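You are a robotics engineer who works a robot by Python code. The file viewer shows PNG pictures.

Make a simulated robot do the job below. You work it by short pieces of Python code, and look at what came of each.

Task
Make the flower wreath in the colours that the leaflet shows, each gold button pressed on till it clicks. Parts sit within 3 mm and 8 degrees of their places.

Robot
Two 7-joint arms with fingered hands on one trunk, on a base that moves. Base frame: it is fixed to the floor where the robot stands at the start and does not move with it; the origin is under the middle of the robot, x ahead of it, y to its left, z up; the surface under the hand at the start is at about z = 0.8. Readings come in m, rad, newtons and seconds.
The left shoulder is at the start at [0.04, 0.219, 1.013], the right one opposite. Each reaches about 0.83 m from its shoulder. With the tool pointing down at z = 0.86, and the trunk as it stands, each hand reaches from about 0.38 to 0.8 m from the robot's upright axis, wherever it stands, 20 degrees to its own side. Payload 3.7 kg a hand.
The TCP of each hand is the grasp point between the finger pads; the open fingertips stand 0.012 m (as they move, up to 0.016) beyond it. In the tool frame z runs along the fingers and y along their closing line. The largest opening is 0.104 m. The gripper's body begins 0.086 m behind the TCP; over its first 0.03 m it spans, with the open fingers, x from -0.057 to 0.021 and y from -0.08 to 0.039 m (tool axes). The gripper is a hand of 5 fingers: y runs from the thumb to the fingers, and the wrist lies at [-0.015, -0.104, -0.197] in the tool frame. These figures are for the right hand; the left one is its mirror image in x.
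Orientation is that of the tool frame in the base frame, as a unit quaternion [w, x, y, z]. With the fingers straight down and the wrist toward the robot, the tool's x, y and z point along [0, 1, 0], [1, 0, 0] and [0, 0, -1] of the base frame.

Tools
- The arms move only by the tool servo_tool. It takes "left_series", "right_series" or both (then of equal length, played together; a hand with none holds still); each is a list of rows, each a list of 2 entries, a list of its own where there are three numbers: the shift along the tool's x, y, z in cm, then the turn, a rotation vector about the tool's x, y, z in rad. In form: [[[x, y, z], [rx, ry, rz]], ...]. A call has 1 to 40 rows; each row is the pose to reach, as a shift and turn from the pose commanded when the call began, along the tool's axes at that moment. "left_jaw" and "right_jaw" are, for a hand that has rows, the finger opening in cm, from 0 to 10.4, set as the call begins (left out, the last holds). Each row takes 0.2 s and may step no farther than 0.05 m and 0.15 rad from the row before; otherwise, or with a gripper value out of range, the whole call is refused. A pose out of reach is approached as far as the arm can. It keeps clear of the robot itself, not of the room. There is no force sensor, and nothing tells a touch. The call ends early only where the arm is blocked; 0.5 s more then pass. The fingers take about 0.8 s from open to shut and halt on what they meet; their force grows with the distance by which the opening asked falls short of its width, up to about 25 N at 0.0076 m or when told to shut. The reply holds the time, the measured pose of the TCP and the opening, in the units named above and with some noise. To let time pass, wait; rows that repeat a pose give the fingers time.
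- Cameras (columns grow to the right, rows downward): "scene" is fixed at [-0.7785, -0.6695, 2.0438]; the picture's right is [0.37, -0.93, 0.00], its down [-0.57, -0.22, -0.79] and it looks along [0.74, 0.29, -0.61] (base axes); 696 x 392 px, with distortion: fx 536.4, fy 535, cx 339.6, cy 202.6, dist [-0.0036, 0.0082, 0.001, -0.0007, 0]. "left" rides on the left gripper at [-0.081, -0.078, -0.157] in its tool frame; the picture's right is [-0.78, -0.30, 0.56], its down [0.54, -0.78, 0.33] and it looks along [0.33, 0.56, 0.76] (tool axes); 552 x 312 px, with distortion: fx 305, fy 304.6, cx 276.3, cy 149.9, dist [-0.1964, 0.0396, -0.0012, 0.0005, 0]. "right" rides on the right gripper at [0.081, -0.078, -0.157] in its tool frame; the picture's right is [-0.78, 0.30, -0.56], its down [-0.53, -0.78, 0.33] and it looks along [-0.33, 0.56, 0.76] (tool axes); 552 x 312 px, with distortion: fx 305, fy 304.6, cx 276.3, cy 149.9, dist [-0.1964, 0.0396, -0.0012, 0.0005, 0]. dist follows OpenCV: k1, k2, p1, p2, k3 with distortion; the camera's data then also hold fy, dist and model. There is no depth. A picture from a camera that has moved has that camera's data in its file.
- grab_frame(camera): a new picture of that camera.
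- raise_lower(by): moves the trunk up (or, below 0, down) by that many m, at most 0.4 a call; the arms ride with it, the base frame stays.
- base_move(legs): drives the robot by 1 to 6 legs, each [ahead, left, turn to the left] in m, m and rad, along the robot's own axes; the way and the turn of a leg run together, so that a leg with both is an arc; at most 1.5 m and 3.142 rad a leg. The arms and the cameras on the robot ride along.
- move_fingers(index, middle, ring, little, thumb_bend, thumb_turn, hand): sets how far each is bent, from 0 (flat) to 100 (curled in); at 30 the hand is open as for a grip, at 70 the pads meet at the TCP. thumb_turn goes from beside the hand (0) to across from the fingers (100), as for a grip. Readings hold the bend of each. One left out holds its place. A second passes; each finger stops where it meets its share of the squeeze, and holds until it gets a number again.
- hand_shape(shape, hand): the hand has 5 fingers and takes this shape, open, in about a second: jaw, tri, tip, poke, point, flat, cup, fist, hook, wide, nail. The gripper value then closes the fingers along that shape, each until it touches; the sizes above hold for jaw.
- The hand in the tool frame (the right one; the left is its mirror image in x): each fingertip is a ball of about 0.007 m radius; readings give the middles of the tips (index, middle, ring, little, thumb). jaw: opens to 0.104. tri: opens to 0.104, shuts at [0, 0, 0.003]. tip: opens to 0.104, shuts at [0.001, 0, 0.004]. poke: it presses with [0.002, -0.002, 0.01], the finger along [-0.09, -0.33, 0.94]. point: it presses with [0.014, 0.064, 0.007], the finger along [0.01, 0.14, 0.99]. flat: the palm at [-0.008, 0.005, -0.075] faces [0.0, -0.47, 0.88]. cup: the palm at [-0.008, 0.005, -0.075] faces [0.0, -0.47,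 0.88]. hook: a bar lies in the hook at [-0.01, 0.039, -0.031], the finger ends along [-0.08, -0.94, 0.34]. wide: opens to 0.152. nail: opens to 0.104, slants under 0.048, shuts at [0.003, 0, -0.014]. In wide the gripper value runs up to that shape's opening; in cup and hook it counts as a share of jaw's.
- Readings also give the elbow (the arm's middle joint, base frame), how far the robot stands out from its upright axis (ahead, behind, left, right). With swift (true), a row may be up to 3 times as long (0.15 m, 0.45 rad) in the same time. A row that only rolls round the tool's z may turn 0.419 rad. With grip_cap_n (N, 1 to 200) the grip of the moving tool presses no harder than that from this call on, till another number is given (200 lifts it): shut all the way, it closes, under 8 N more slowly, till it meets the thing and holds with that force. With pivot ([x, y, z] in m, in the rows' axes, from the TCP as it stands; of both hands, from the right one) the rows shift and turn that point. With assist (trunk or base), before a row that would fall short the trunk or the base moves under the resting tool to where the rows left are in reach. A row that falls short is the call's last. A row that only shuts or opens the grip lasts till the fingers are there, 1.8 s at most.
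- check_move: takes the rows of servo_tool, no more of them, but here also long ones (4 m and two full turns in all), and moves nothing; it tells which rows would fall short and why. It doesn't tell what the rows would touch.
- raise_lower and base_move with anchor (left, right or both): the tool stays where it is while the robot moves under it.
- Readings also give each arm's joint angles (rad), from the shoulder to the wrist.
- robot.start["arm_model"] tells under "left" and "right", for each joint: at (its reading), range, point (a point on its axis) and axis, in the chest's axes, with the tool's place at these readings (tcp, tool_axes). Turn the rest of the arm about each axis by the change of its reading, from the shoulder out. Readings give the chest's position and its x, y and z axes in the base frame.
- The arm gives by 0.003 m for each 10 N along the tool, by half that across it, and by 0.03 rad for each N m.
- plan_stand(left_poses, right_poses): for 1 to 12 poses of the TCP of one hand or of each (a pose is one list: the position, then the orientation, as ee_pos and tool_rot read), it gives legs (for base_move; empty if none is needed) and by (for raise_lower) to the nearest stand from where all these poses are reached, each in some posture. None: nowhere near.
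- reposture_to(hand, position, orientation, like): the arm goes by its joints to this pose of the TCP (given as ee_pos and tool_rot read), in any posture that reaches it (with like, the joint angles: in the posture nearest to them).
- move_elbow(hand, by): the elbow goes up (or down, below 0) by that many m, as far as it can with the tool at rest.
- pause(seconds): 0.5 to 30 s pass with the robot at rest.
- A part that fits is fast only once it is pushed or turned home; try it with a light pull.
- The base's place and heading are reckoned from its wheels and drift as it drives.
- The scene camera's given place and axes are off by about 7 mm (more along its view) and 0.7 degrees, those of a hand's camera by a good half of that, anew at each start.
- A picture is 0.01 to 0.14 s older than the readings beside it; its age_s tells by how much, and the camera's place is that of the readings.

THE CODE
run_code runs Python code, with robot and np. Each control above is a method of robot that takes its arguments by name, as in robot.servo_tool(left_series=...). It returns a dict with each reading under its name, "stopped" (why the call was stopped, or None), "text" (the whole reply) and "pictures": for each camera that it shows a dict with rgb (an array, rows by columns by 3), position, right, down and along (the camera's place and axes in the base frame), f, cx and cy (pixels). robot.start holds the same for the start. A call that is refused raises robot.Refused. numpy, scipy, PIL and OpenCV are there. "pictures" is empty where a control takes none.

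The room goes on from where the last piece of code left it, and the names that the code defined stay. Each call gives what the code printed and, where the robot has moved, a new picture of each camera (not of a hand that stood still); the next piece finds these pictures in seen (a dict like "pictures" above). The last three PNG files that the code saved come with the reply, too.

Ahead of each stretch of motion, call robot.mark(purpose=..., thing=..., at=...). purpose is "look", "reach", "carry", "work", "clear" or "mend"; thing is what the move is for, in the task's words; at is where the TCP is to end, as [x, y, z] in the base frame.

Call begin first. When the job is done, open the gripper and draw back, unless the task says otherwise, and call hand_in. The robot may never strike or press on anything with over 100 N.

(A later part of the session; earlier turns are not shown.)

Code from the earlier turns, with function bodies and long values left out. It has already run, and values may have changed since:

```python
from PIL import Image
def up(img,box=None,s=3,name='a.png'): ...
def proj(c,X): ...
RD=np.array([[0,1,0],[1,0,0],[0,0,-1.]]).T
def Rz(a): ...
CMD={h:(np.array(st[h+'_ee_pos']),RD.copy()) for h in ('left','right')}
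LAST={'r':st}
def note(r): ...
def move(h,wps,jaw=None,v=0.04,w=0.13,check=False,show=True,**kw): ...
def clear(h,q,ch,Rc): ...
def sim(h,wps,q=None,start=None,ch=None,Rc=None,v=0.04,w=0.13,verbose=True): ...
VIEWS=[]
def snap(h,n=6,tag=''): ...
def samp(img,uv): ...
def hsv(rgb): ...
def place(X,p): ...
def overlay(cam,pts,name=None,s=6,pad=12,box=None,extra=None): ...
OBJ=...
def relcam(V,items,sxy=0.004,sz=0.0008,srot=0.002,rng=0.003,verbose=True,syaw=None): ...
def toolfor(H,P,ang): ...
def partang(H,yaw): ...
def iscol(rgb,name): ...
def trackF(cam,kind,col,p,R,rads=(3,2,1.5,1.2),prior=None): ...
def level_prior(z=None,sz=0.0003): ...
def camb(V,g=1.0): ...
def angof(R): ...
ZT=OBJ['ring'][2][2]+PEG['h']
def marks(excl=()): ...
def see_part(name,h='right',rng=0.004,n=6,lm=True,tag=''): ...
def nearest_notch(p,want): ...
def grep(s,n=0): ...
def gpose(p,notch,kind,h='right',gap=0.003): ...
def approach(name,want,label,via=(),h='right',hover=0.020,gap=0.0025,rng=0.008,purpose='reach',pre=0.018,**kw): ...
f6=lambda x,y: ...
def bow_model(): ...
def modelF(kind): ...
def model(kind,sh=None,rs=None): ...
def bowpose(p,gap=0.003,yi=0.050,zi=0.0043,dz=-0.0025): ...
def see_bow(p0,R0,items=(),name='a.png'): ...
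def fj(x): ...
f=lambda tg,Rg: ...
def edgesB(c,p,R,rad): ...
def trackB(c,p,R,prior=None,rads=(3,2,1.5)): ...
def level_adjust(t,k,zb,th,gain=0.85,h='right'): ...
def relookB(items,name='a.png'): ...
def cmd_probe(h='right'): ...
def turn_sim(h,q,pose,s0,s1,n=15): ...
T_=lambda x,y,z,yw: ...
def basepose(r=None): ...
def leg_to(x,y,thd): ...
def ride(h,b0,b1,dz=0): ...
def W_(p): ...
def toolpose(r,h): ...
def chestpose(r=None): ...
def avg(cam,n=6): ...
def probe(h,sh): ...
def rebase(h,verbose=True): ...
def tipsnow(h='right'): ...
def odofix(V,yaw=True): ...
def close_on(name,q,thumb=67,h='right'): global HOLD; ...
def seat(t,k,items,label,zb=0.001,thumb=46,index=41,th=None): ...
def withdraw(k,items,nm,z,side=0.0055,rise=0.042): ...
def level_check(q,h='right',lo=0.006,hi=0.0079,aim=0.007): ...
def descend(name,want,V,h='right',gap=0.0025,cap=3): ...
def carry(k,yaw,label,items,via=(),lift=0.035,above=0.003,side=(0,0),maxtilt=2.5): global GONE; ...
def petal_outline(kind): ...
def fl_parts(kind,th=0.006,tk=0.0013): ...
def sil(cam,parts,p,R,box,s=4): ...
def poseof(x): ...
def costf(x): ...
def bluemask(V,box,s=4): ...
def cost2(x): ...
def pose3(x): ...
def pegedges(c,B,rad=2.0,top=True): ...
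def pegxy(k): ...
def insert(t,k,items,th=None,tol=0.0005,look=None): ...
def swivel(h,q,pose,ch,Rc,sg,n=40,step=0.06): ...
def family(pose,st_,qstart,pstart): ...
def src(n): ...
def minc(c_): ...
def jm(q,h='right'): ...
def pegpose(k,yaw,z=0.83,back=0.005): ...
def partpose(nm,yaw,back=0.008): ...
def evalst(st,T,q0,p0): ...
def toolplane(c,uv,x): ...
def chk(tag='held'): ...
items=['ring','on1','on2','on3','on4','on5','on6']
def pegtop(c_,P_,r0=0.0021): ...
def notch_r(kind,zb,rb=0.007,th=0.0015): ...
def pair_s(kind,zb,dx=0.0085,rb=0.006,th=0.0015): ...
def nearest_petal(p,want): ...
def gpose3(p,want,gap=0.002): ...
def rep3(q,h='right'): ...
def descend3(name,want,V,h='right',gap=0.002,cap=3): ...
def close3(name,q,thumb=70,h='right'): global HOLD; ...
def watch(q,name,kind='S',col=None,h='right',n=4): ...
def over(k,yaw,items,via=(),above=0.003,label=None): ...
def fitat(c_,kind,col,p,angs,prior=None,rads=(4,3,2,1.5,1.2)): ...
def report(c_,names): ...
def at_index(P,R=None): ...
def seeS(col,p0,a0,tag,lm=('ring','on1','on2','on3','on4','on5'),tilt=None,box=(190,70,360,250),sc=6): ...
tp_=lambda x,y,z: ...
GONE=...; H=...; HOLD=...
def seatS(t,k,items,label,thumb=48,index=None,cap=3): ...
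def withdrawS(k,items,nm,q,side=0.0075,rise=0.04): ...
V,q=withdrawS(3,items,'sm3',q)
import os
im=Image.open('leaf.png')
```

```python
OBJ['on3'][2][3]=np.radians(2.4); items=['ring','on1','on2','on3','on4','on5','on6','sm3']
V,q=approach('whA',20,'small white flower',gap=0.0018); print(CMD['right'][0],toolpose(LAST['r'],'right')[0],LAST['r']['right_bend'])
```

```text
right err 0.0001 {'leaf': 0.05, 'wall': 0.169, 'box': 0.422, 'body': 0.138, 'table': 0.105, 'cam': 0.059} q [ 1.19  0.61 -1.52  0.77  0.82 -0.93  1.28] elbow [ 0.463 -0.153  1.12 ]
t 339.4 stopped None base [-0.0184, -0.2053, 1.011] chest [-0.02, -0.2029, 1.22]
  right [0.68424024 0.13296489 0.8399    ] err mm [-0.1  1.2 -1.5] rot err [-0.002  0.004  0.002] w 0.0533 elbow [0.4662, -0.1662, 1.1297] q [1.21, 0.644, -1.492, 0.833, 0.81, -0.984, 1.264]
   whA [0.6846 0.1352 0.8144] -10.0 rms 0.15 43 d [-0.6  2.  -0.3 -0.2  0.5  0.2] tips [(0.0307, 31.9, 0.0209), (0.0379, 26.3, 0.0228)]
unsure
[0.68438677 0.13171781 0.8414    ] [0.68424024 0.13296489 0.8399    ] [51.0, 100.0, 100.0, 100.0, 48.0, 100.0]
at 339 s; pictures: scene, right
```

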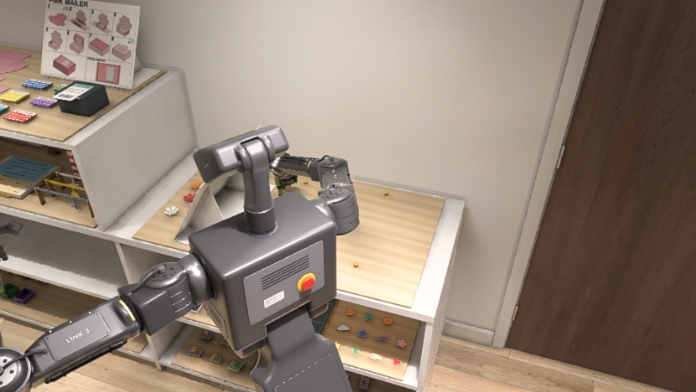

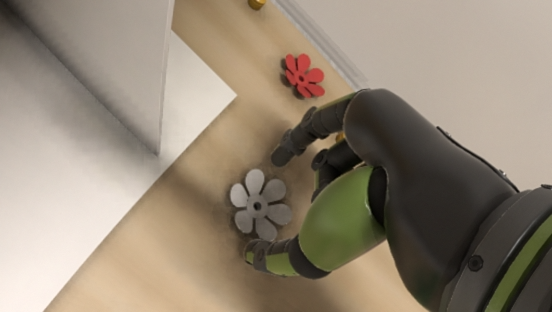

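```python
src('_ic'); V=VIEWS[-1]; c_=camb(V); p=OBJ['whA'][2]
Xp=np.array([[0.018*np.cos(a),0.018*np.sin(a),0.004] for a in np.radians(np.arange(0,360,60))]+[[0.031*np.cos(a),0.031*np.sin(a),0.004] for a in np.radians(np.arange(0,360,60))])
print(hsv(samp(c_['rgb'],proj(c_,place(Xp,p)))[None].clip(0,255).astype(np.uint8))[0].round(2))
_ic_old=iscol
def iscol(rgb,name):
    if name=='white':
        H_=hsv(rgb); return (H_[...,1]<0.24)&(H_[...,2]>0.22)
    return _ic_old(rgb,name)
V,q=see_part('whA'); overlay(camb(V,0.7),modelF('S')[0]@q['R'].T+q['p'],'a.png',10)
```

```text
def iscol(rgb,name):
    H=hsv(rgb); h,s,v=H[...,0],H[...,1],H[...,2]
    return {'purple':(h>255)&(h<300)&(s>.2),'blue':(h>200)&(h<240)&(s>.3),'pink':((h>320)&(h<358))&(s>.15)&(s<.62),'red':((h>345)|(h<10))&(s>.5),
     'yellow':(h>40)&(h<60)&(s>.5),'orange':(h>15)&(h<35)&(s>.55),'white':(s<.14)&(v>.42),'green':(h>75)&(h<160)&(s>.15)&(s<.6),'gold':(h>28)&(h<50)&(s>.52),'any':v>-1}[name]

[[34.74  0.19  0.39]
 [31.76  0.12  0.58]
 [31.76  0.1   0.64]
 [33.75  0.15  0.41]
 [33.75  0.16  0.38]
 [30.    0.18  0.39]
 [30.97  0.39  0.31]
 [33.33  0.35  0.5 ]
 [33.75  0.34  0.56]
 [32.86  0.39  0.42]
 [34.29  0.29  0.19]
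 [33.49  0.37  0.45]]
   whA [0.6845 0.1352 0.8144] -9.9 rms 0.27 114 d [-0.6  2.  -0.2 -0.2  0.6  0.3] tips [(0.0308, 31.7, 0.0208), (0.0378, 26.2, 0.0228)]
at 339 s; pictures: a.png
```

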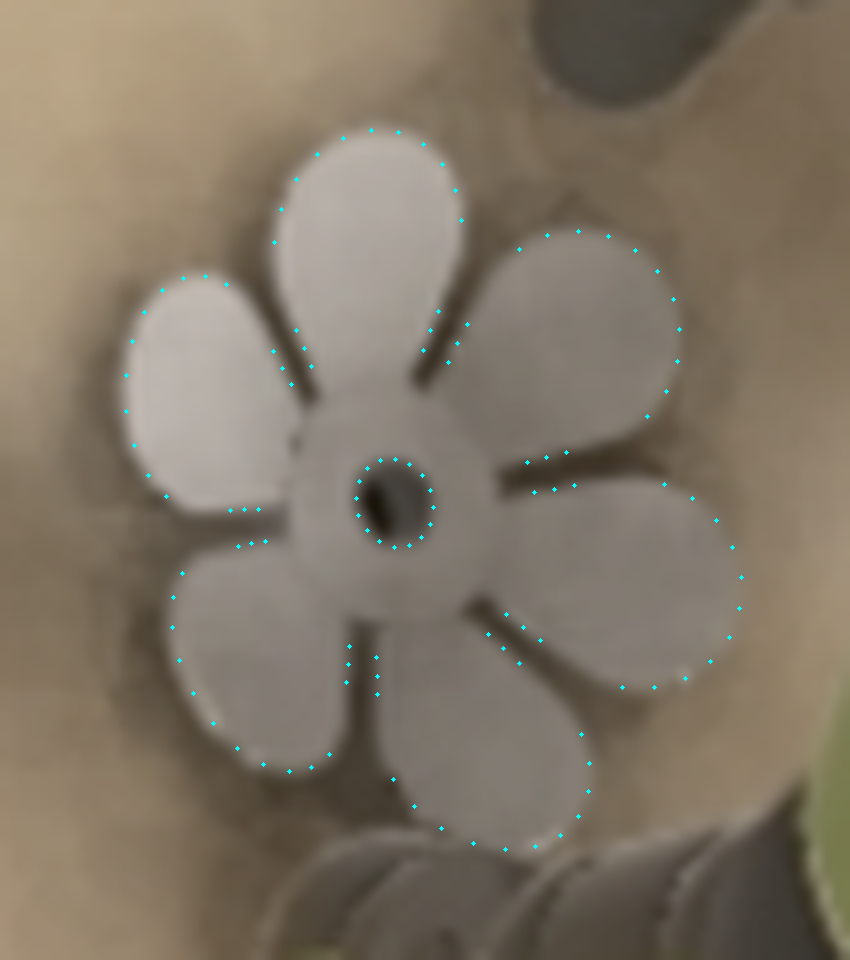

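```python
V,q=descend('whA',20,V,gap=0.0018); print(CMD['right'][0],toolpose(LAST['r'],'right')[0],LAST['r']['right_bend'])
```

```text
tips [[0.0072, 0.0316, 0.0049], [-0.0095, -0.0071, -0.0571], [0.0003, -0.0367, 0.0029]]
  free fit [-0.4  0.2  0.7]
  at [0.684  0.1355 0.8157] axis [-0.009 -0.005  1.   ] ang -9.6 rms 0.26 112 in tool [0.0028 0.0033 0.006 ] 
  tips [[0.0072, 0.0307, 0.0049], [0.0007, -0.0373, 0.0029]] r,z [[0.0278, 0.0009], [0.0406, 0.0034]]
  hub depth in the tool 0.006
[0.6819157  0.13018943 0.82132097] [0.68084381 0.1302604  0.8218    ] [51.0, 100.0, 100.0, 100.0, 48.0, 100.0]
at 340 s; pictures: scene, right, a.png
```

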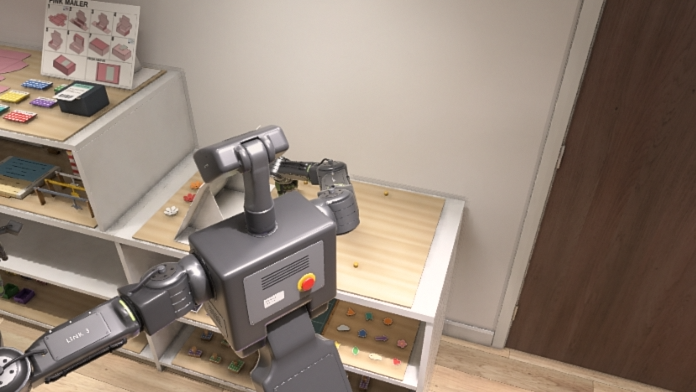

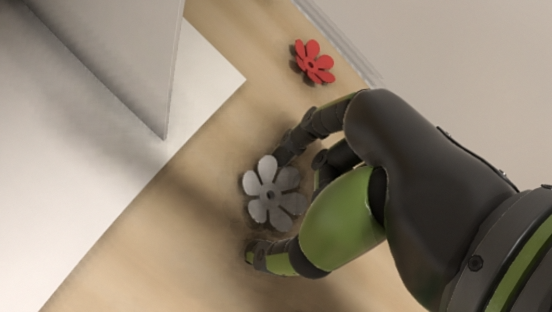

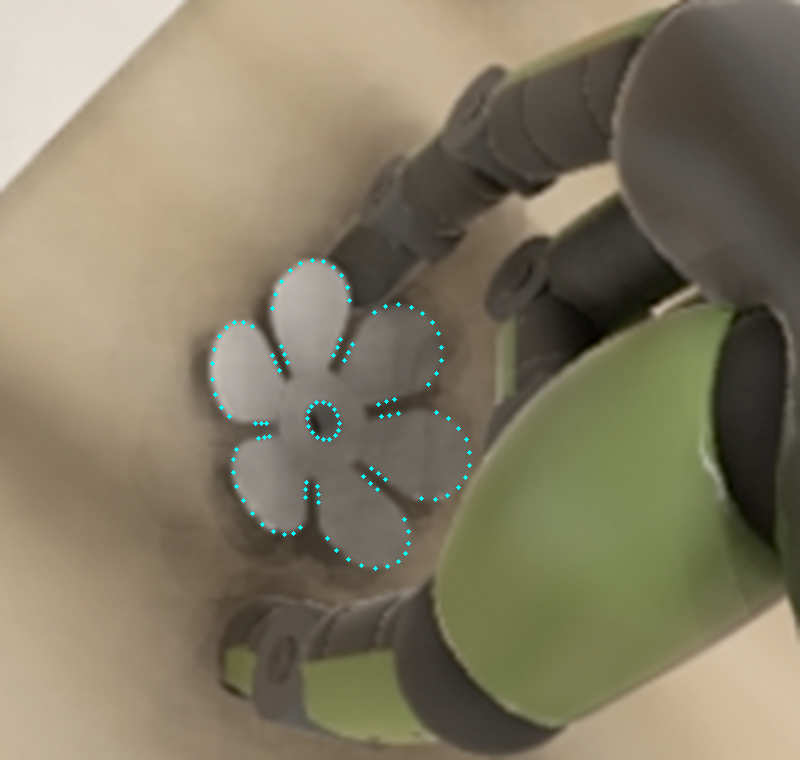

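```python
def grabS(name,q,k,label,yaw=25,thumb=68,back=(-0.002,0,0)):
    global HOLD,H,GONE
    col=OBJ[name][1]; r=note(robot.move_fingers(hand='right',thumb_bend=thumb)); q['p']=q['p']+q['tool'][1][:,1]*0.002
    V,q=watch(q,name,n=8); tp=tipsnow()[[0,4]]; sp=np.linalg.norm(tp[0]-tp[1])
    if q is None or q['R'][2,2]<0.98: print('TILTED'); return V,q
    HOLD=dict(pt=q['pt'],Rt=q['Rt'],kind='S',col=col,h='right',name=name,th=0.006); H=HOLD
    if sp>0.0545: print('NOT YET CLOSED'); q['open']=True; return V,q
    return liftS(k,label,yaw,back)
def liftS(k,label,yaw=25,back=(-0.002,0,0),cap=1):
    global GONE
    H=HOLD; GONE=GONE|{H['name']}; tgP,_=toolfor(H,np.r_[pegxy(k)[:2],ZT+0.009],partang(H,yaw))
    robot.mark(purpose='carry',thing=label,at=tgP.tolist()); p_,R_=CMD['right']; b=np.array(back)
    r=move('right',[(p_+[0,0,0.001],R_),(p_+b*0.3+[0,0,0.003],R_),(p_+b+[0,0,0.007],R_)],show=False,grip_cap_n=cap)
    V,q=chk(); print(r['time_s'],r['right_fingertips'][0],r['right_fingertips'][4])
    if q is not None and abs(q['pt'][2]-H['pt'][2])<0.005: H.update(pt=q['pt'],Rt=q['Rt'])
    return V,q
V,q=grabS('whA',q,4,'small white flower')
```

```text
at [0.6856 0.1357 0.8156] axis [-0.003 -0.003  1.   ] ang -8.6 rms 0.29 106 in tool [0.0025 0.0048 0.0062] 
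  tips [[0.0072, 0.0307, 0.0049], [-0.0015, -0.0224, 0.0029]] r,z [[0.0264, 0.0014], [0.0275, 0.0034]]
   t 341.5 span 0.0539 [51.0, 100.0, 100.0, 100.0, 60.0, 100.0] [0.0068, 0.0306, 0.0049] [-0.0021, -0.0222, 0.0028]
no landmarks
  at [0.6871 0.1348 0.8226] axis [-0.02   0.001  1.   ] ang -9.1 rms 0.29 97 in tool [0.0025 0.0068 0.0065] 
  tips [[0.0069, 0.0317, 0.0049], [-0.0018, -0.0215, 0.0039]] r,z [[0.0253, 0.0013], [0.0285, 0.0031]]
  tilt change 1.0 [-0.1  2.   0.3] [50.0, 100.0, 100.0, 100.0, 62.0, 100.0]
342.4 [0.0068, 0.0321, 0.0051] [-0.002, -0.0214, 0.0041]
at 342 s; pictures: scene, right, a.png
```

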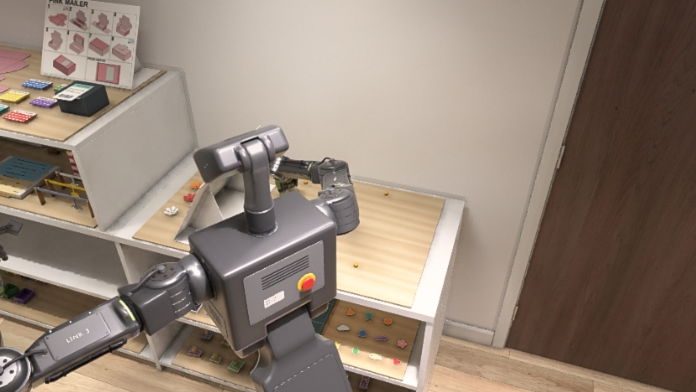

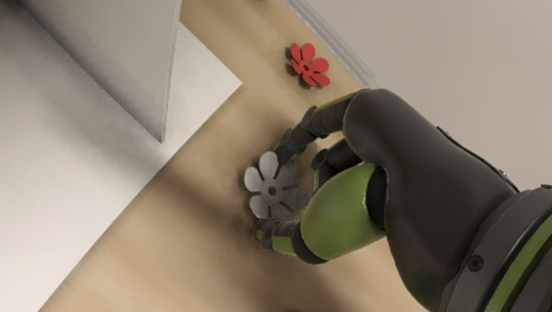

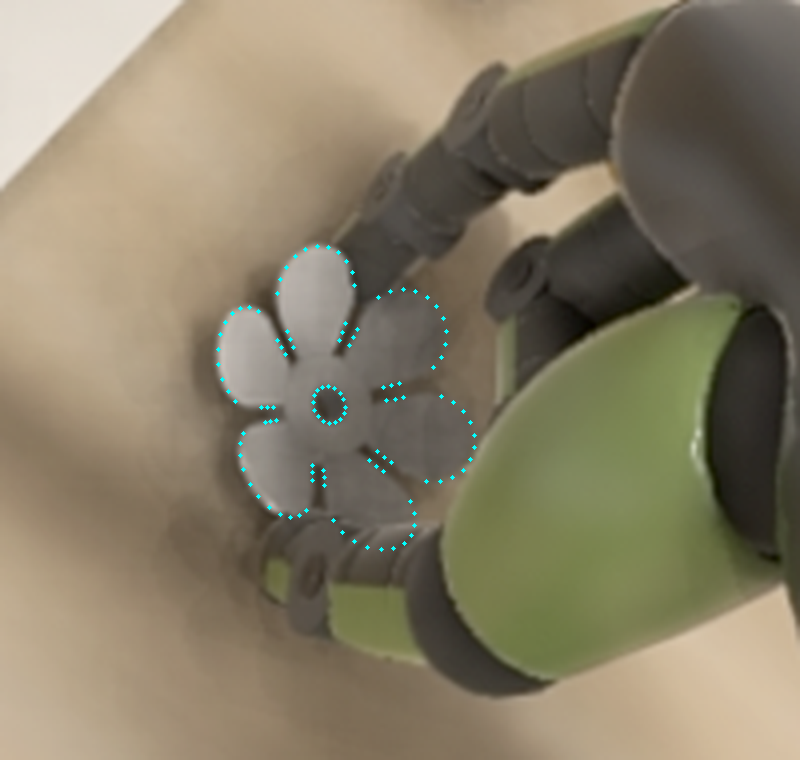

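```python
p_,R_=CMD['right']
r=move('right',[(p_+[-0.006,-0.002,0.006],R_),(p_+[-0.035,-0.016,0.03],Rz(8)@R_,0.014)],show=False)
V,q=chk(); print(r['time_s'],r['right_fingertips'][0],r['right_fingertips'][4])
```

```text
no landmarks
  at [0.6506 0.1195 0.852 ] axis [-0.016 -0.005  1.   ] ang -1.0 rms 0.33 94 in tool [0.0025 0.0069 0.0065] 
  tips [[0.0064, 0.0316, 0.0049], [-0.0028, -0.0209, 0.0039]] r,z [[0.0251, 0.0013], [0.0282, 0.0031]]
  tilt change 0.2 [ 0.   0.1 -0. ] [50.0, 100.0, 100.0, 100.0, 62.0, 100.0]
343.8 [0.0068, 0.0321, 0.0051] [-0.002, -0.0214, 0.0041]
at 344 s; pictures: scene, right, a.png
```

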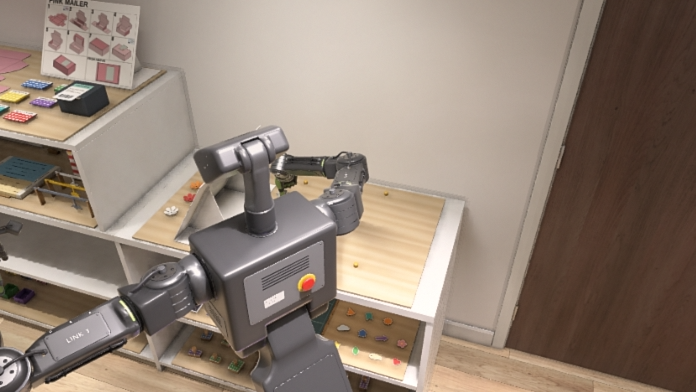

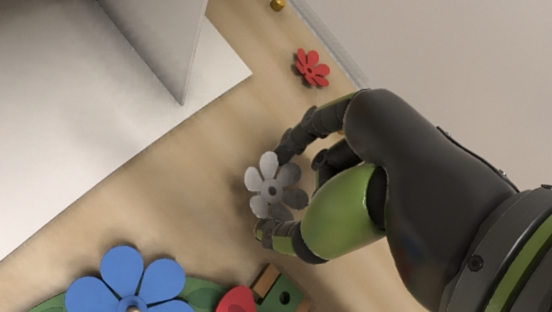

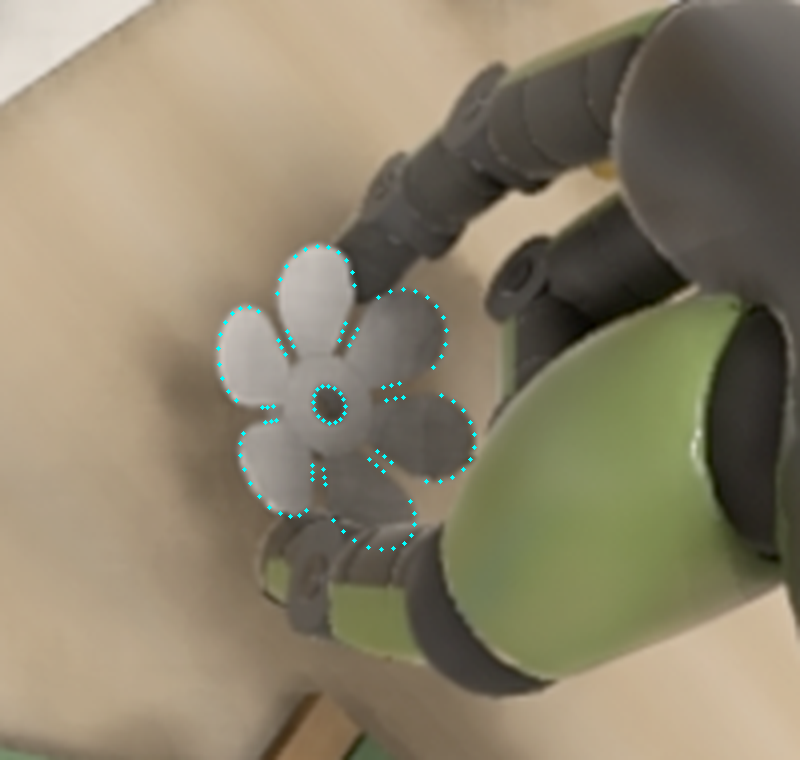

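```python
H.update(pt=q['pt'],Rt=q['Rt']); p_,R_=CMD['right']
V,t=over(4,25,items,via=[(p_+[-0.012,-0.006,0.007],R_),(p_+[-0.04,-0.02,0.013],R_)],label='small white flower')
```

```text
right err 0.0 {'leaf': 0.078, 'wall': 0.217, 'box': 0.458, 'body': 0.082, 'table': 0.118, 'cam': 0.059} q [ 1.01  0.97 -1.69  2.25  0.36 -1.61  2.03] elbow [ 0.488 -0.273  1.113]
t 346.3 stopped None base [-0.0184, -0.2053, 1.011] chest [-0.0202, -0.204, 1.2178]
  right [ 0.37903288 -0.01323794  0.8552    ] err mm [-0.7  0.8  1.2] rot err [ 0.002 -0.003 -0.003] w 0.0384 elbow [0.4918, -0.2805, 1.1221] q [1.058, 0.988, -1.686, 2.3, 0.415, -1.646, 2.028]
  landmarks [('ring', 56), ('on1', 34), ('on2', 76), ('on3', 66), ('on4', 57), ('sm3', 86)] rms 0.26 d [ 0.8 -0.5  0.   0.4 -0.9  1.7]
  hub-peg [ 0.66  0.2  30.64] bottom [ 0.62  0.11 24.64] rigid [ 0.79  0.08 30.26] axis [0.005 0.015 1.   ] rms 0.31 91 tips [(0.0253, 33.0, 0.0009), (0.029, 29.4, 0.0021)]
   in-hand shift mm [ 0.17 -0.08 -0.38] tilt change 1.01 ang 2.0
  offs [ 0.62  0.11 24.64]
at 346 s; pictures: scene, right, a.png
```

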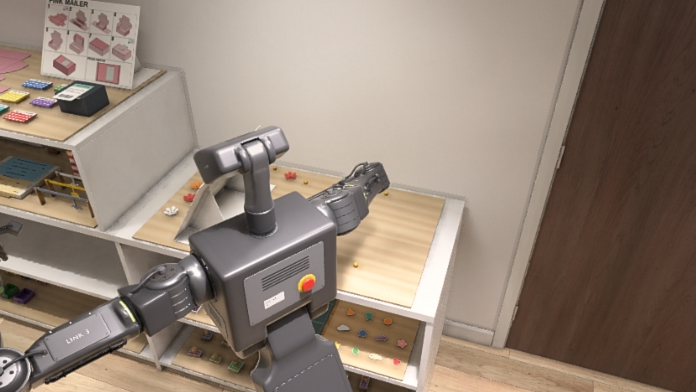

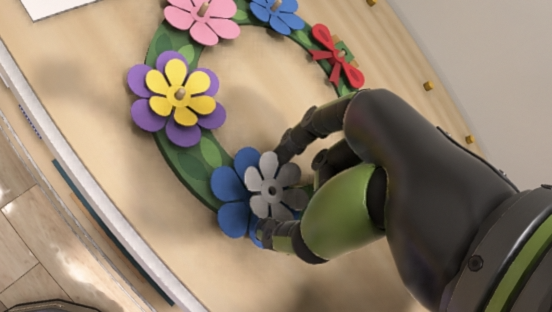

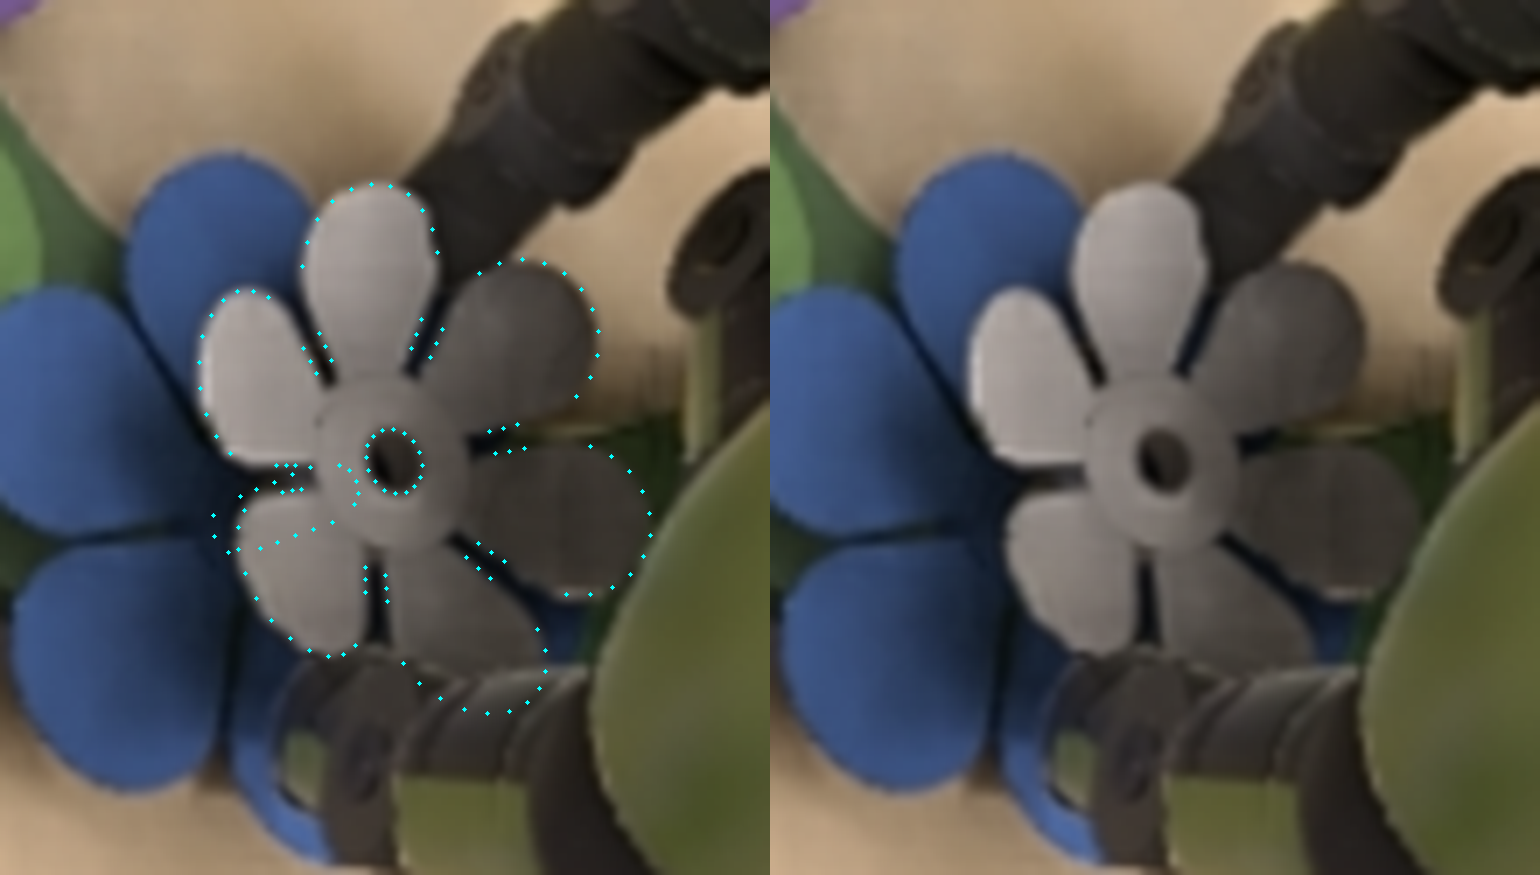

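```python
V,t=insert(t,4,items)
if t is not None and t['entered']:
    V,q=seatS(t,4,items,'small white flower')
```

```text
landmarks [('ring', 58), ('on1', 31), ('on2', 75), ('on3', 68), ('on4', 47), ('sm3', 87)] rms 0.27 d [ 0.3 -0.1  0.2  0.3 -0.5  2.2]
  hub-peg [ 0.22  0.41 27.35] bottom [ 0.19  0.32 21.35] rigid [ 0.27  0.39 27.28] axis [0.004 0.014 1.   ] rms 0.33 99 tips [(0.0255, 31.5, 0.0007), (0.0287, 30.7, 0.0019)]
   in-hand shift mm [ 0.03 -0.04 -0.06] tilt change 0.09 ang 2.0
  landmarks [('ring', 57), ('on1', 31), ('on2', 69), ('on3', 67), ('on4', 46), ('sm3', 87)] rms 0.27 d [ 0.  -0.2  0.4  0.3 -0.2  1.4]
  hub-peg [ 0.01 -0.14 24.4 ] bottom [-0.02 -0.04 18.4 ] rigid [-0.37 -0.39 24.69] axis [ 0.005 -0.017  1.   ] rms 0.26 100 tips [(0.0253, 31.4, 0.0004), (0.0288, 30.6, 0.0025)]
   in-hand shift mm [0.07 0.45 0.28] tilt change 1.78 ang 2.1
ENTERED
  room 8.4 down 8.4
  landmarks [('ring', 55), ('on1', 26), ('on2', 56), ('on3', 66), ('on4', 36), ('sm3', 82)] rms 0.26 d [ 0.8 -0.3  0.3  1.  -1.   1.1]
  hub-peg [-0.46  0.45 17.35] bottom [-0.46  0.48 11.35] rigid [ 0.04  0.08 16.68] axis [-0.    -0.005  1.   ] rms 0.25 97 tips [(0.0253, 31.7, -0.0004), (0.0282, 29.6, 0.0018)]
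   in-hand shift mm [ 0.54 -0.31 -0.66] tilt change 1.02 ang 1.4
  open 349.9 [50.0, 100.0, 100.0, 100.0, 53.0, 100.0] [0.0068, 0.0321, 0.0051] [-0.0005, -0.0339, 0.004]
  rel peg [-0.93  0.07 15.67] axis [-0.088 -0.055  0.995] ang 1.4 rms 0.22 110 tips [(0.0258, 31.3, -0.0014), (0.04, 26.7, 0.0076)]
at 350 s; pictures: scene, right, a.png, b.png
```

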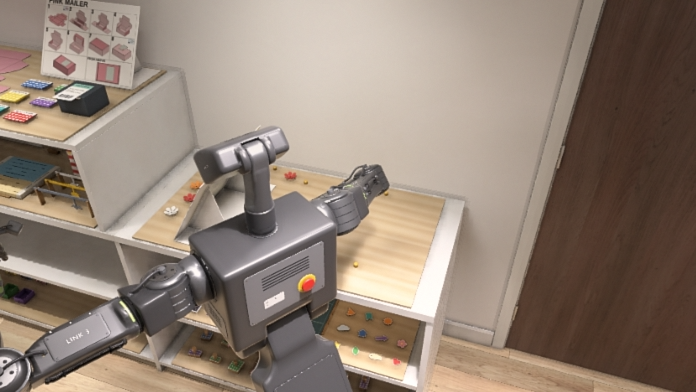

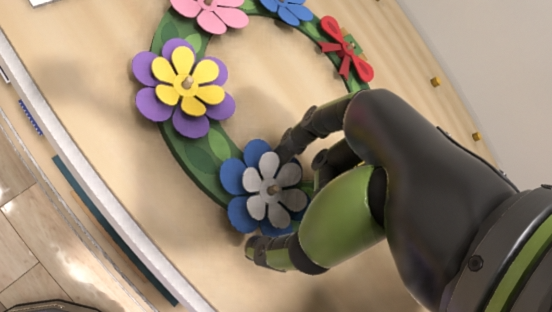

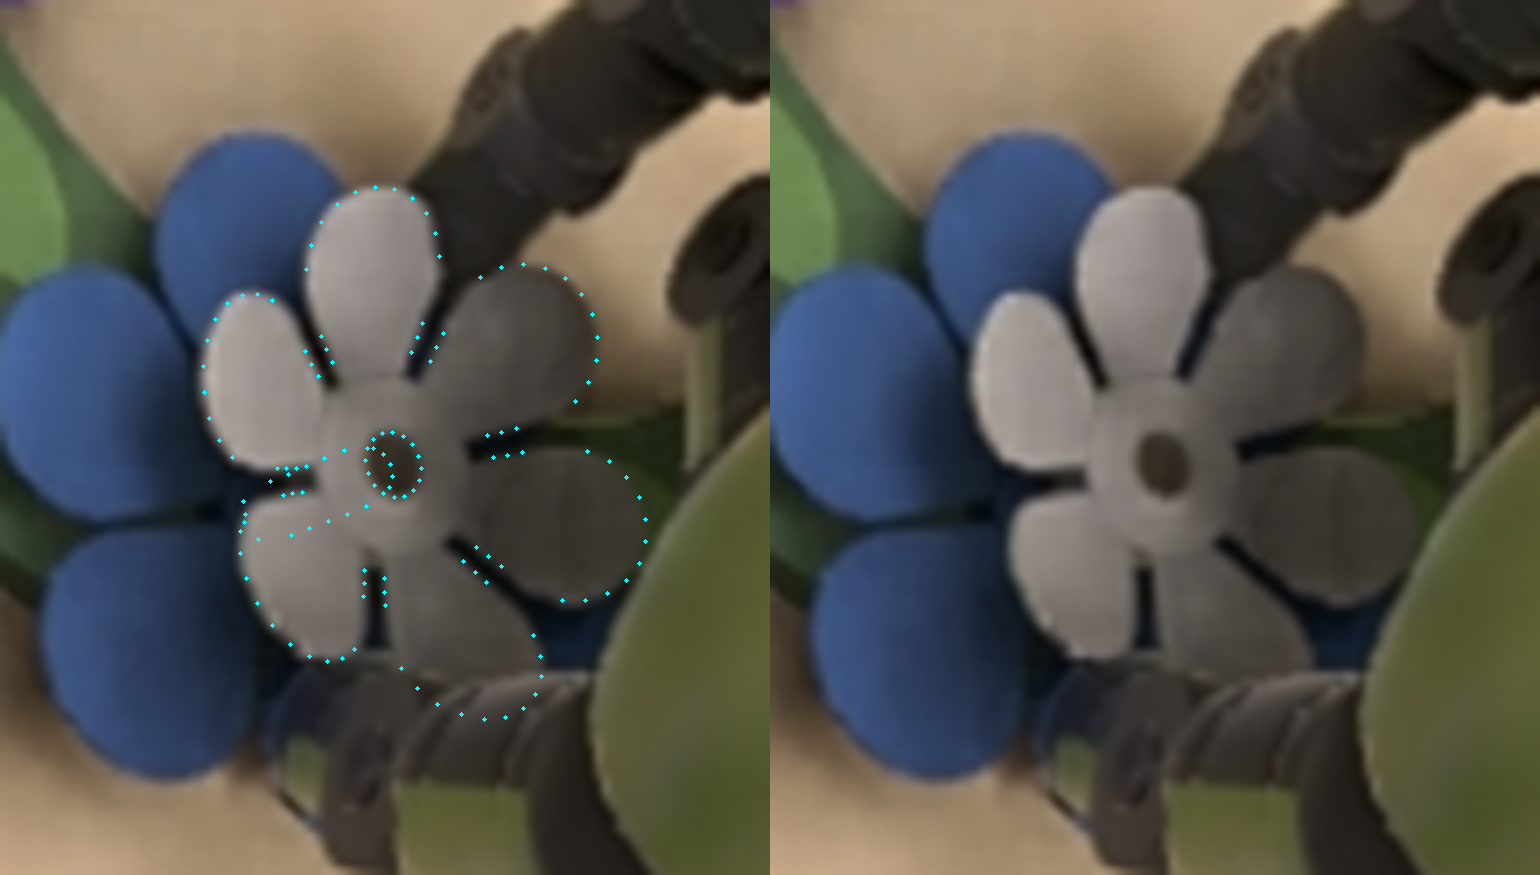

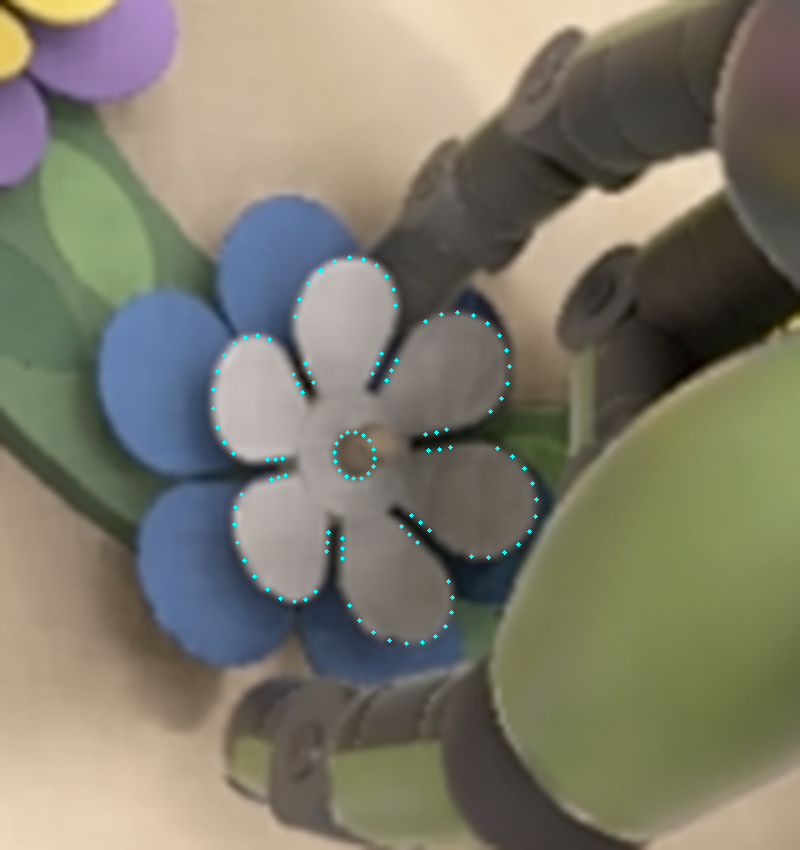

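```python
V,q=withdrawS(4,items,'sm4',q,side=0.006)
```

```text
sm4 [ 0.29  0.13 13.19] [-0.008  0.006  1.   ] ang 2.1 0.23 107
  on1 [ 0.1 -0.2  6.3] ang 0.5 was 0.5 rms 0.29 96
  on2 [0.1 0.1 6.4] ang -2.5 was -2.6 rms 0.24 106
  on3 [0.  0.2 6.4] ang 2.5 was 2.4 rms 0.24 67
  on4 [0.1 0.4 6.4] ang 0.8 was 1.2 rms 0.36 60
  on5 [-0.1  0.1  6.2] ang 1.9 was 2.0 rms 0.36 20
at 352 s; pictures: scene, right, c.png
```

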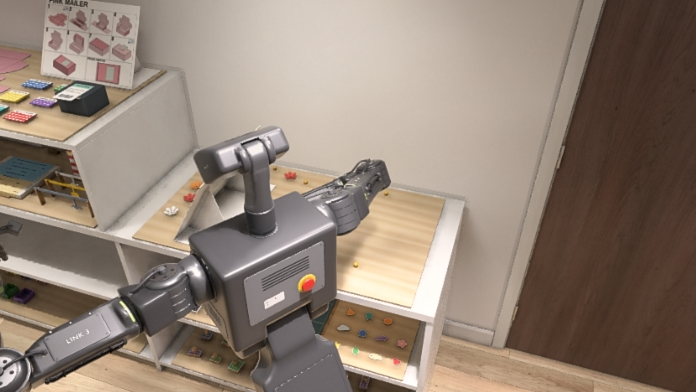

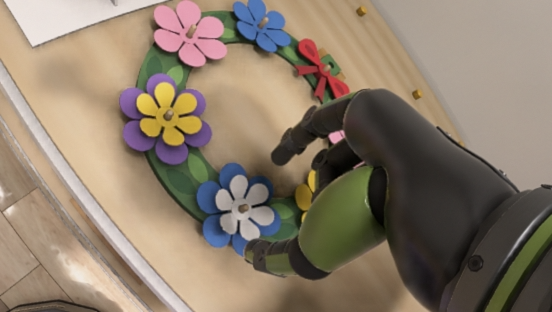

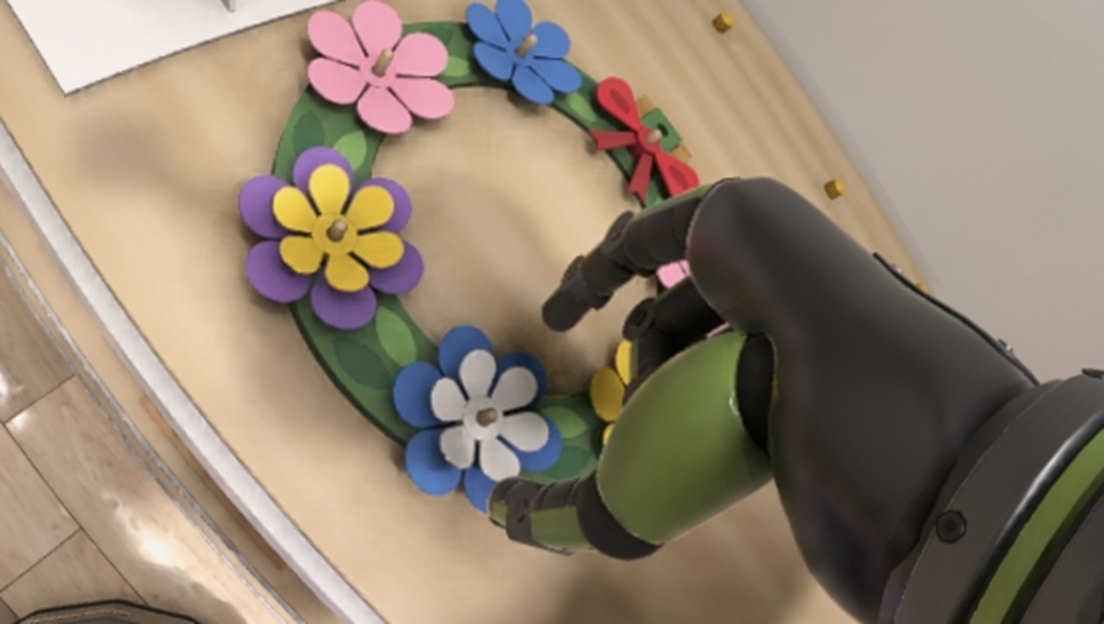

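```python
items=['ring','on1','on2','on3','on4','on5','on6','sm3','sm4']; OBJ['on4'][2][3]=np.radians(0.9)
for n_ in ('sm3','sm4'): OBJ[n_][2][2]=0.8301
OBJ['sm3'][2][:2]=pegxy(3)[:2]+[0.0003,0.0004]; OBJ['sm4'][2][:2]=pegxy(4)[:2]+[0.0003,0.0002]
qn=np.array(LAST['r']['right_joint angles']); ch,Rc=chestpose(); print(ch)
pre=T_(0.74,-0.13,0.90,50); qq,e,w=sim('right',[T_(0.56,-0.07,0.85,25),pre])
pA=OBJ['redA'][2]
for dy in (0.25,0.30,0.35):
    ch2=ch+[0,dy,0]; st=(pre[0]+[0,dy,0],pre[1]); print('dy',dy,'ride',round(float(min(clear('right',qq,ch+[0,y,0],Rc)['leaf'] for y in np.linspace(0,dy,6))),3))
    for want in (0,60):
        tg=gpose(pA,nearest_notch(pA,want),'S'); q3,e,w=sim('right',[(tg[0]+[0,0,0.03],tg[1]),tg],q=qq,start=st,ch=ch2,Rc=Rc); print('   jm',jm(q3).round(2))
    for k_,yw in ((6,25),(6,85),(1,25)):
        q4,e,w=sim('right',[(tg[0]+[0,0,0.04],tg[1]),pegpose(k_,yw,0.85)],q=q3,start=tg,ch=ch2,Rc=Rc); print('   P',k_,yw,'jm',jm(q4).round(2))
```

```text
[-0.01822532 -0.19676226  1.2177    ]
right err 0.0 {'leaf': 0.199, 'wall': 0.107, 'box': 0.595, 'body': 0.108, 'table': 0.133, 'cam': 0.059} q [ 1.22  1.47 -1.6   1.27  1.73 -0.56 -0.12] elbow [ 0.48  -0.403  1.201]
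dy 0.25 ride 0.112
right err 0.0001 {'leaf': 0.001, 'wall': 0.044, 'box': 0.358, 'body': 0.174, 'table': 0.105, 'cam': 0.059} q [ 1.17  0.92 -1.65  0.64  1.09 -0.78  1.2 ] elbow [0.493 0.006 1.137]
   jm [1.79 1.32 0.91 0.6  1.77 1.23 1.8 ]
right err 0.0373 {'leaf': 0.084, 'wall': 0.023, 'box': 0.411, 'body': 0.155, 'table': 0.104, 'cam': 0.054} q [ 1.1   0.76 -1.27  0.03  2.23 -0.84 -1.1 ] elbow [0.478 0.047 1.113]
   jm [1.87 1.16 1.3  0.   0.64 1.17 1.9 ]
right err 0.2253 {'leaf': 0.089, 'wall': 0.021, 'box': 0.435, 'body': 0.166, 'table': 0.051, 'cam': 0.031} q [ 0.42  1.11 -0.9   0.03  2.61 -1.34 -1.07] elbow [ 0.462 -0.112  1.081]
   P 6 25 jm [1.57 1.46 1.66 0.   0.25 0.66 1.93]
right err 0.0006 {'leaf': 0.089, 'wall': 0.021, 'box': 0.435, 'body': 0.168, 'table': 0.133, 'cam': 0.055} q [ 0.96  1.95 -1.86  1.76  2.86 -0.46 -1.78] elbow [ 0.399 -0.261  1.272]
   P 6 85 jm [2.01 0.62 0.71 0.75 0.   1.55 1.22]
right err 0.2329 {'leaf': 0.022, 'wall': 0.021, 'box': 0.384, 'body': 0.143, 'table': 0.083, 'cam': 0.054} q [ 1.11  0.67 -1.52  0.03  1.97 -1.19 -0.24] elbow [0.466 0.073 1.105]
   P 1 25 jm [1.85 1.07 1.05 0.   0.9  0.82 2.77]
dy 0.3 ride 0.063
right err 0.0001 {'leaf': 0.001, 'wall': 0.044, 'box': 0.358, 'body': 0.192, 'table': 0.105, 'cam': 0.059} q [ 1.15  1.07 -1.67  0.8   1.07 -0.75  1.25] elbow [0.497 0.009 1.148]
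   jm [1.82 1.47 0.9  0.77 1.79 1.26 1.76]
right err 0.0048 {'leaf': 0.072, 'wall': 0.02, 'box': 0.433, 'body': 0.173, 'table': 0.106, 'cam': 0.054} q [ 1.03  0.91 -1.38  0.13  2.38 -0.82 -1.11] elbow [0.487 0.048 1.115]
   jm [1.93 1.31 1.19 0.1  0.48 1.19 1.89]
right err 0.2115 {'leaf': 0.089, 'wall': 0.017, 'box': 0.434, 'body': 0.172, 'table': 0.051, 'cam': 0.022} q [ 0.11  1.15 -0.77  0.03  2.86 -1.39 -1.23] elbow [ 0.445 -0.104  1.078]
   P 6 25 jm [1.26 1.42 1.8  0.   0.   0.62 1.78]
right err 0.1303 {'leaf': 0.089, 'wall': 0.017, 'box': 0.434, 'body': 0.172, 'table': 0.071, 'cam': 0.001} q [ 0.25  1.16 -0.94  0.03  2.84 -1.76 -2.02] elbow [ 0.454 -0.09   1.084]
   P 6 85 jm [1.4  1.41 1.63 0.   0.02 0.24 0.98]
right err 0.2399 {'leaf': 0.08, 'wall': 0.017, 'box': 0.434, 'body': 0.163, 'table': 0.069, 'cam': 0.05} q [ 0.98  0.85 -1.47  0.03  2.28 -1.23 -0.54] elbow [0.478 0.061 1.095]
   P 1 25 jm [1.99 1.25 1.09 0.   0.59 0.78 2.46]
dy 0.35 ride 0.015
right err 0.0001 {'leaf': 0.0, 'wall': 0.044, 'box': 0.358, 'body': 0.204, 'table': 0.105, 'cam': 0.059} q [ 1.13  1.2  -1.69  0.9   1.08 -0.69  1.25] elbow [0.496 0.02  1.159]
   jm [1.84 1.37 0.88 0.86 1.78 1.31 1.75]
right err 0.0029 {'leaf': 0.042, 'wall': 0.02, 'box': 0.4, 'body': 0.181, 'table': 0.105, 'cam': 0.052} q [ 0.98  0.99 -1.4   0.13  2.51 -0.87 -1.2 ] elbow [0.488 0.072 1.115]
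   jm [1.99 1.39 1.17 0.1  0.35 1.14 1.8 ]
right err 0.0001 {'leaf': 0.089, 'wall': 0.02, 'box': 0.435, 'body': 0.202, 'table': 0.133, 'cam': 0.056} q [ 0.17  2.03 -1.68  2.02  2.15  0.59 -0.06] elbow [ 0.425 -0.104  1.339]
   P 6 25 jm [1.32 0.54 0.89 0.49 0.71 1.42 2.94]
right err 0.0 {'leaf': 0.089, 'wall': 0.02, 'box': 0.435, 'body': 0.202, 'table': 0.133, 'cam': 0.056} q [ 1.19  2.09 -2.1   1.58  2.85 -0.71 -1.94] elbow [ 0.357 -0.195  1.262]
   P 6 85 jm [1.78 0.48 0.47 0.93 0.02 1.3  1.06]
right err 0.0001 {'leaf': 0.072, 'wall': 0.02, 'box': 0.435, 'body': 0.202, 'table': 0.133, 'cam': 0.056} q [ 1.21  1.87 -2.01  2.21  0.25 -0.75  1.67] elbow [ 0.411 -0.156  1.238]
   P 1 25 jm [1.76 0.7  0.55 0.3  2.61 1.26 1.33]
at 352 s; pictures: none, as the robot has not moved
```

```python
def true_poses(k,ang,R,h='right',r_out=0.046,r_in=0.0352,z=0.8272):
    ti=tipsnow(h)[0]; u=Rz(ang)[:,0]; c=np.r_[pegxy(k)[:2],z]; f=lambda r,dz=0:(c+u*r+[0,0,dz]-R@ti,R); return f
R25=Rz(25)@RD; f=true_poses(6,-27.8,R25)
W=[(f(0.046,0.034)[0]+[-0.02,0.005,0],R25,0.045),(f(0.046,0.014)[0],R25,0.025)]
sim('right',W+[f(0.035)]); robot.mark(purpose='mend',thing='large pink flower',at=f(0.0352)[0].tolist())
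r=move('right',W); V=snap('right',8,'true6'); relcam(V,[n for n in items if n!='on6']); c_=camb(V); report(c_,['on6'])
pt,Rt=c_['tool']; tp=tipsnow()[[0,4]]@Rt.T+pt; print('index',tp[0],'want',f(0.046,0.014)[0]+R25@tipsnow()[0],'thumb',tp[1],np.linalg.norm(tp[1,:2]-pegxy(6)[:2]),np.linalg.norm(tp[1,:2]-pegxy(5)[:2]))
```

```text
right err 0.0 {'leaf': 0.203, 'wall': 0.292, 'box': 0.599, 'body': 0.109, 'table': 0.116, 'cam': 0.059} q [ 1.05  1.38 -1.67  2.    0.44 -1.01  1.69] elbow [ 0.485 -0.386  1.178]
t 353.1 stopped None base [-0.0184, -0.2053, 1.011] chest [-0.0191, -0.204, 1.2184]
  right [ 0.56062152 -0.08029841  0.847     ] err mm [0.3 0.5 0.6] rot err [-0.001 -0.002 -0.   ] w 0.0541 elbow [0.4807, -0.402, 1.1822] q [1.045, 1.422, -1.623, 2.014, 0.485, -1.014, 1.639]
  landmarks [('ring', 55), ('on1', 23), ('on5', 57)] rms 0.31 d [ 0.3  0.4  0.1 -0.1 -0.6 -0.9]
  on6 [0.2 0.2 7.1] ang 7.4 was 7.5 rms 0.23 114
index [ 0.586789   -0.05892091  0.84269032] want [ 0.58663596 -0.06038911  0.84154591] thumb [ 0.52778405 -0.09491331  0.84468107] 0.05874711613372925 0.07659722853540102
at 353 s; pictures: scene, right
```

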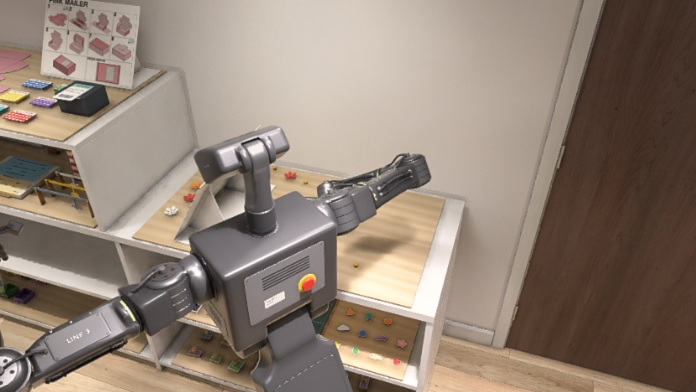

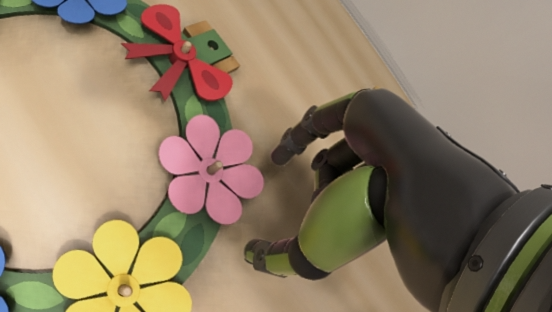

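```python
f=true_poses(6,-27.8,R25); off=np.array([0.0002,0.0009,0.0005]); g=lambda r,dz=0:(f(r,dz)[0]-off,R25)
r=move('right',[g(0.045,0.002),g(0.040),g(0.0362)],show=False)
V=snap('right',8,'true6b'); relcam(V,[n for n in items if n!='on6']); c_=camb(V); report(c_,['on6'])
pt,Rt=c_['tool']; d_=tipsnow()[0]@Rt.T+pt-pegxy(6); print('index r',np.hypot(*d_[:2]).round(4),'angle',np.degrees(np.arctan2(d_[1],d_[0])).round(1),'z',d_[2].round(4))
```

```text
landmarks [('ring', 49), ('on5', 71)] rms 0.24 d [ 0.  -0.5 -0.2 -0.  -1.  -1.4]
  on6 [-0.4  0.1  6.7] ang 3.0 was 7.5 rms 0.23 114
index r 0.0368 angle -29.4 z 0.0089
at 354 s; pictures: scene, right
```

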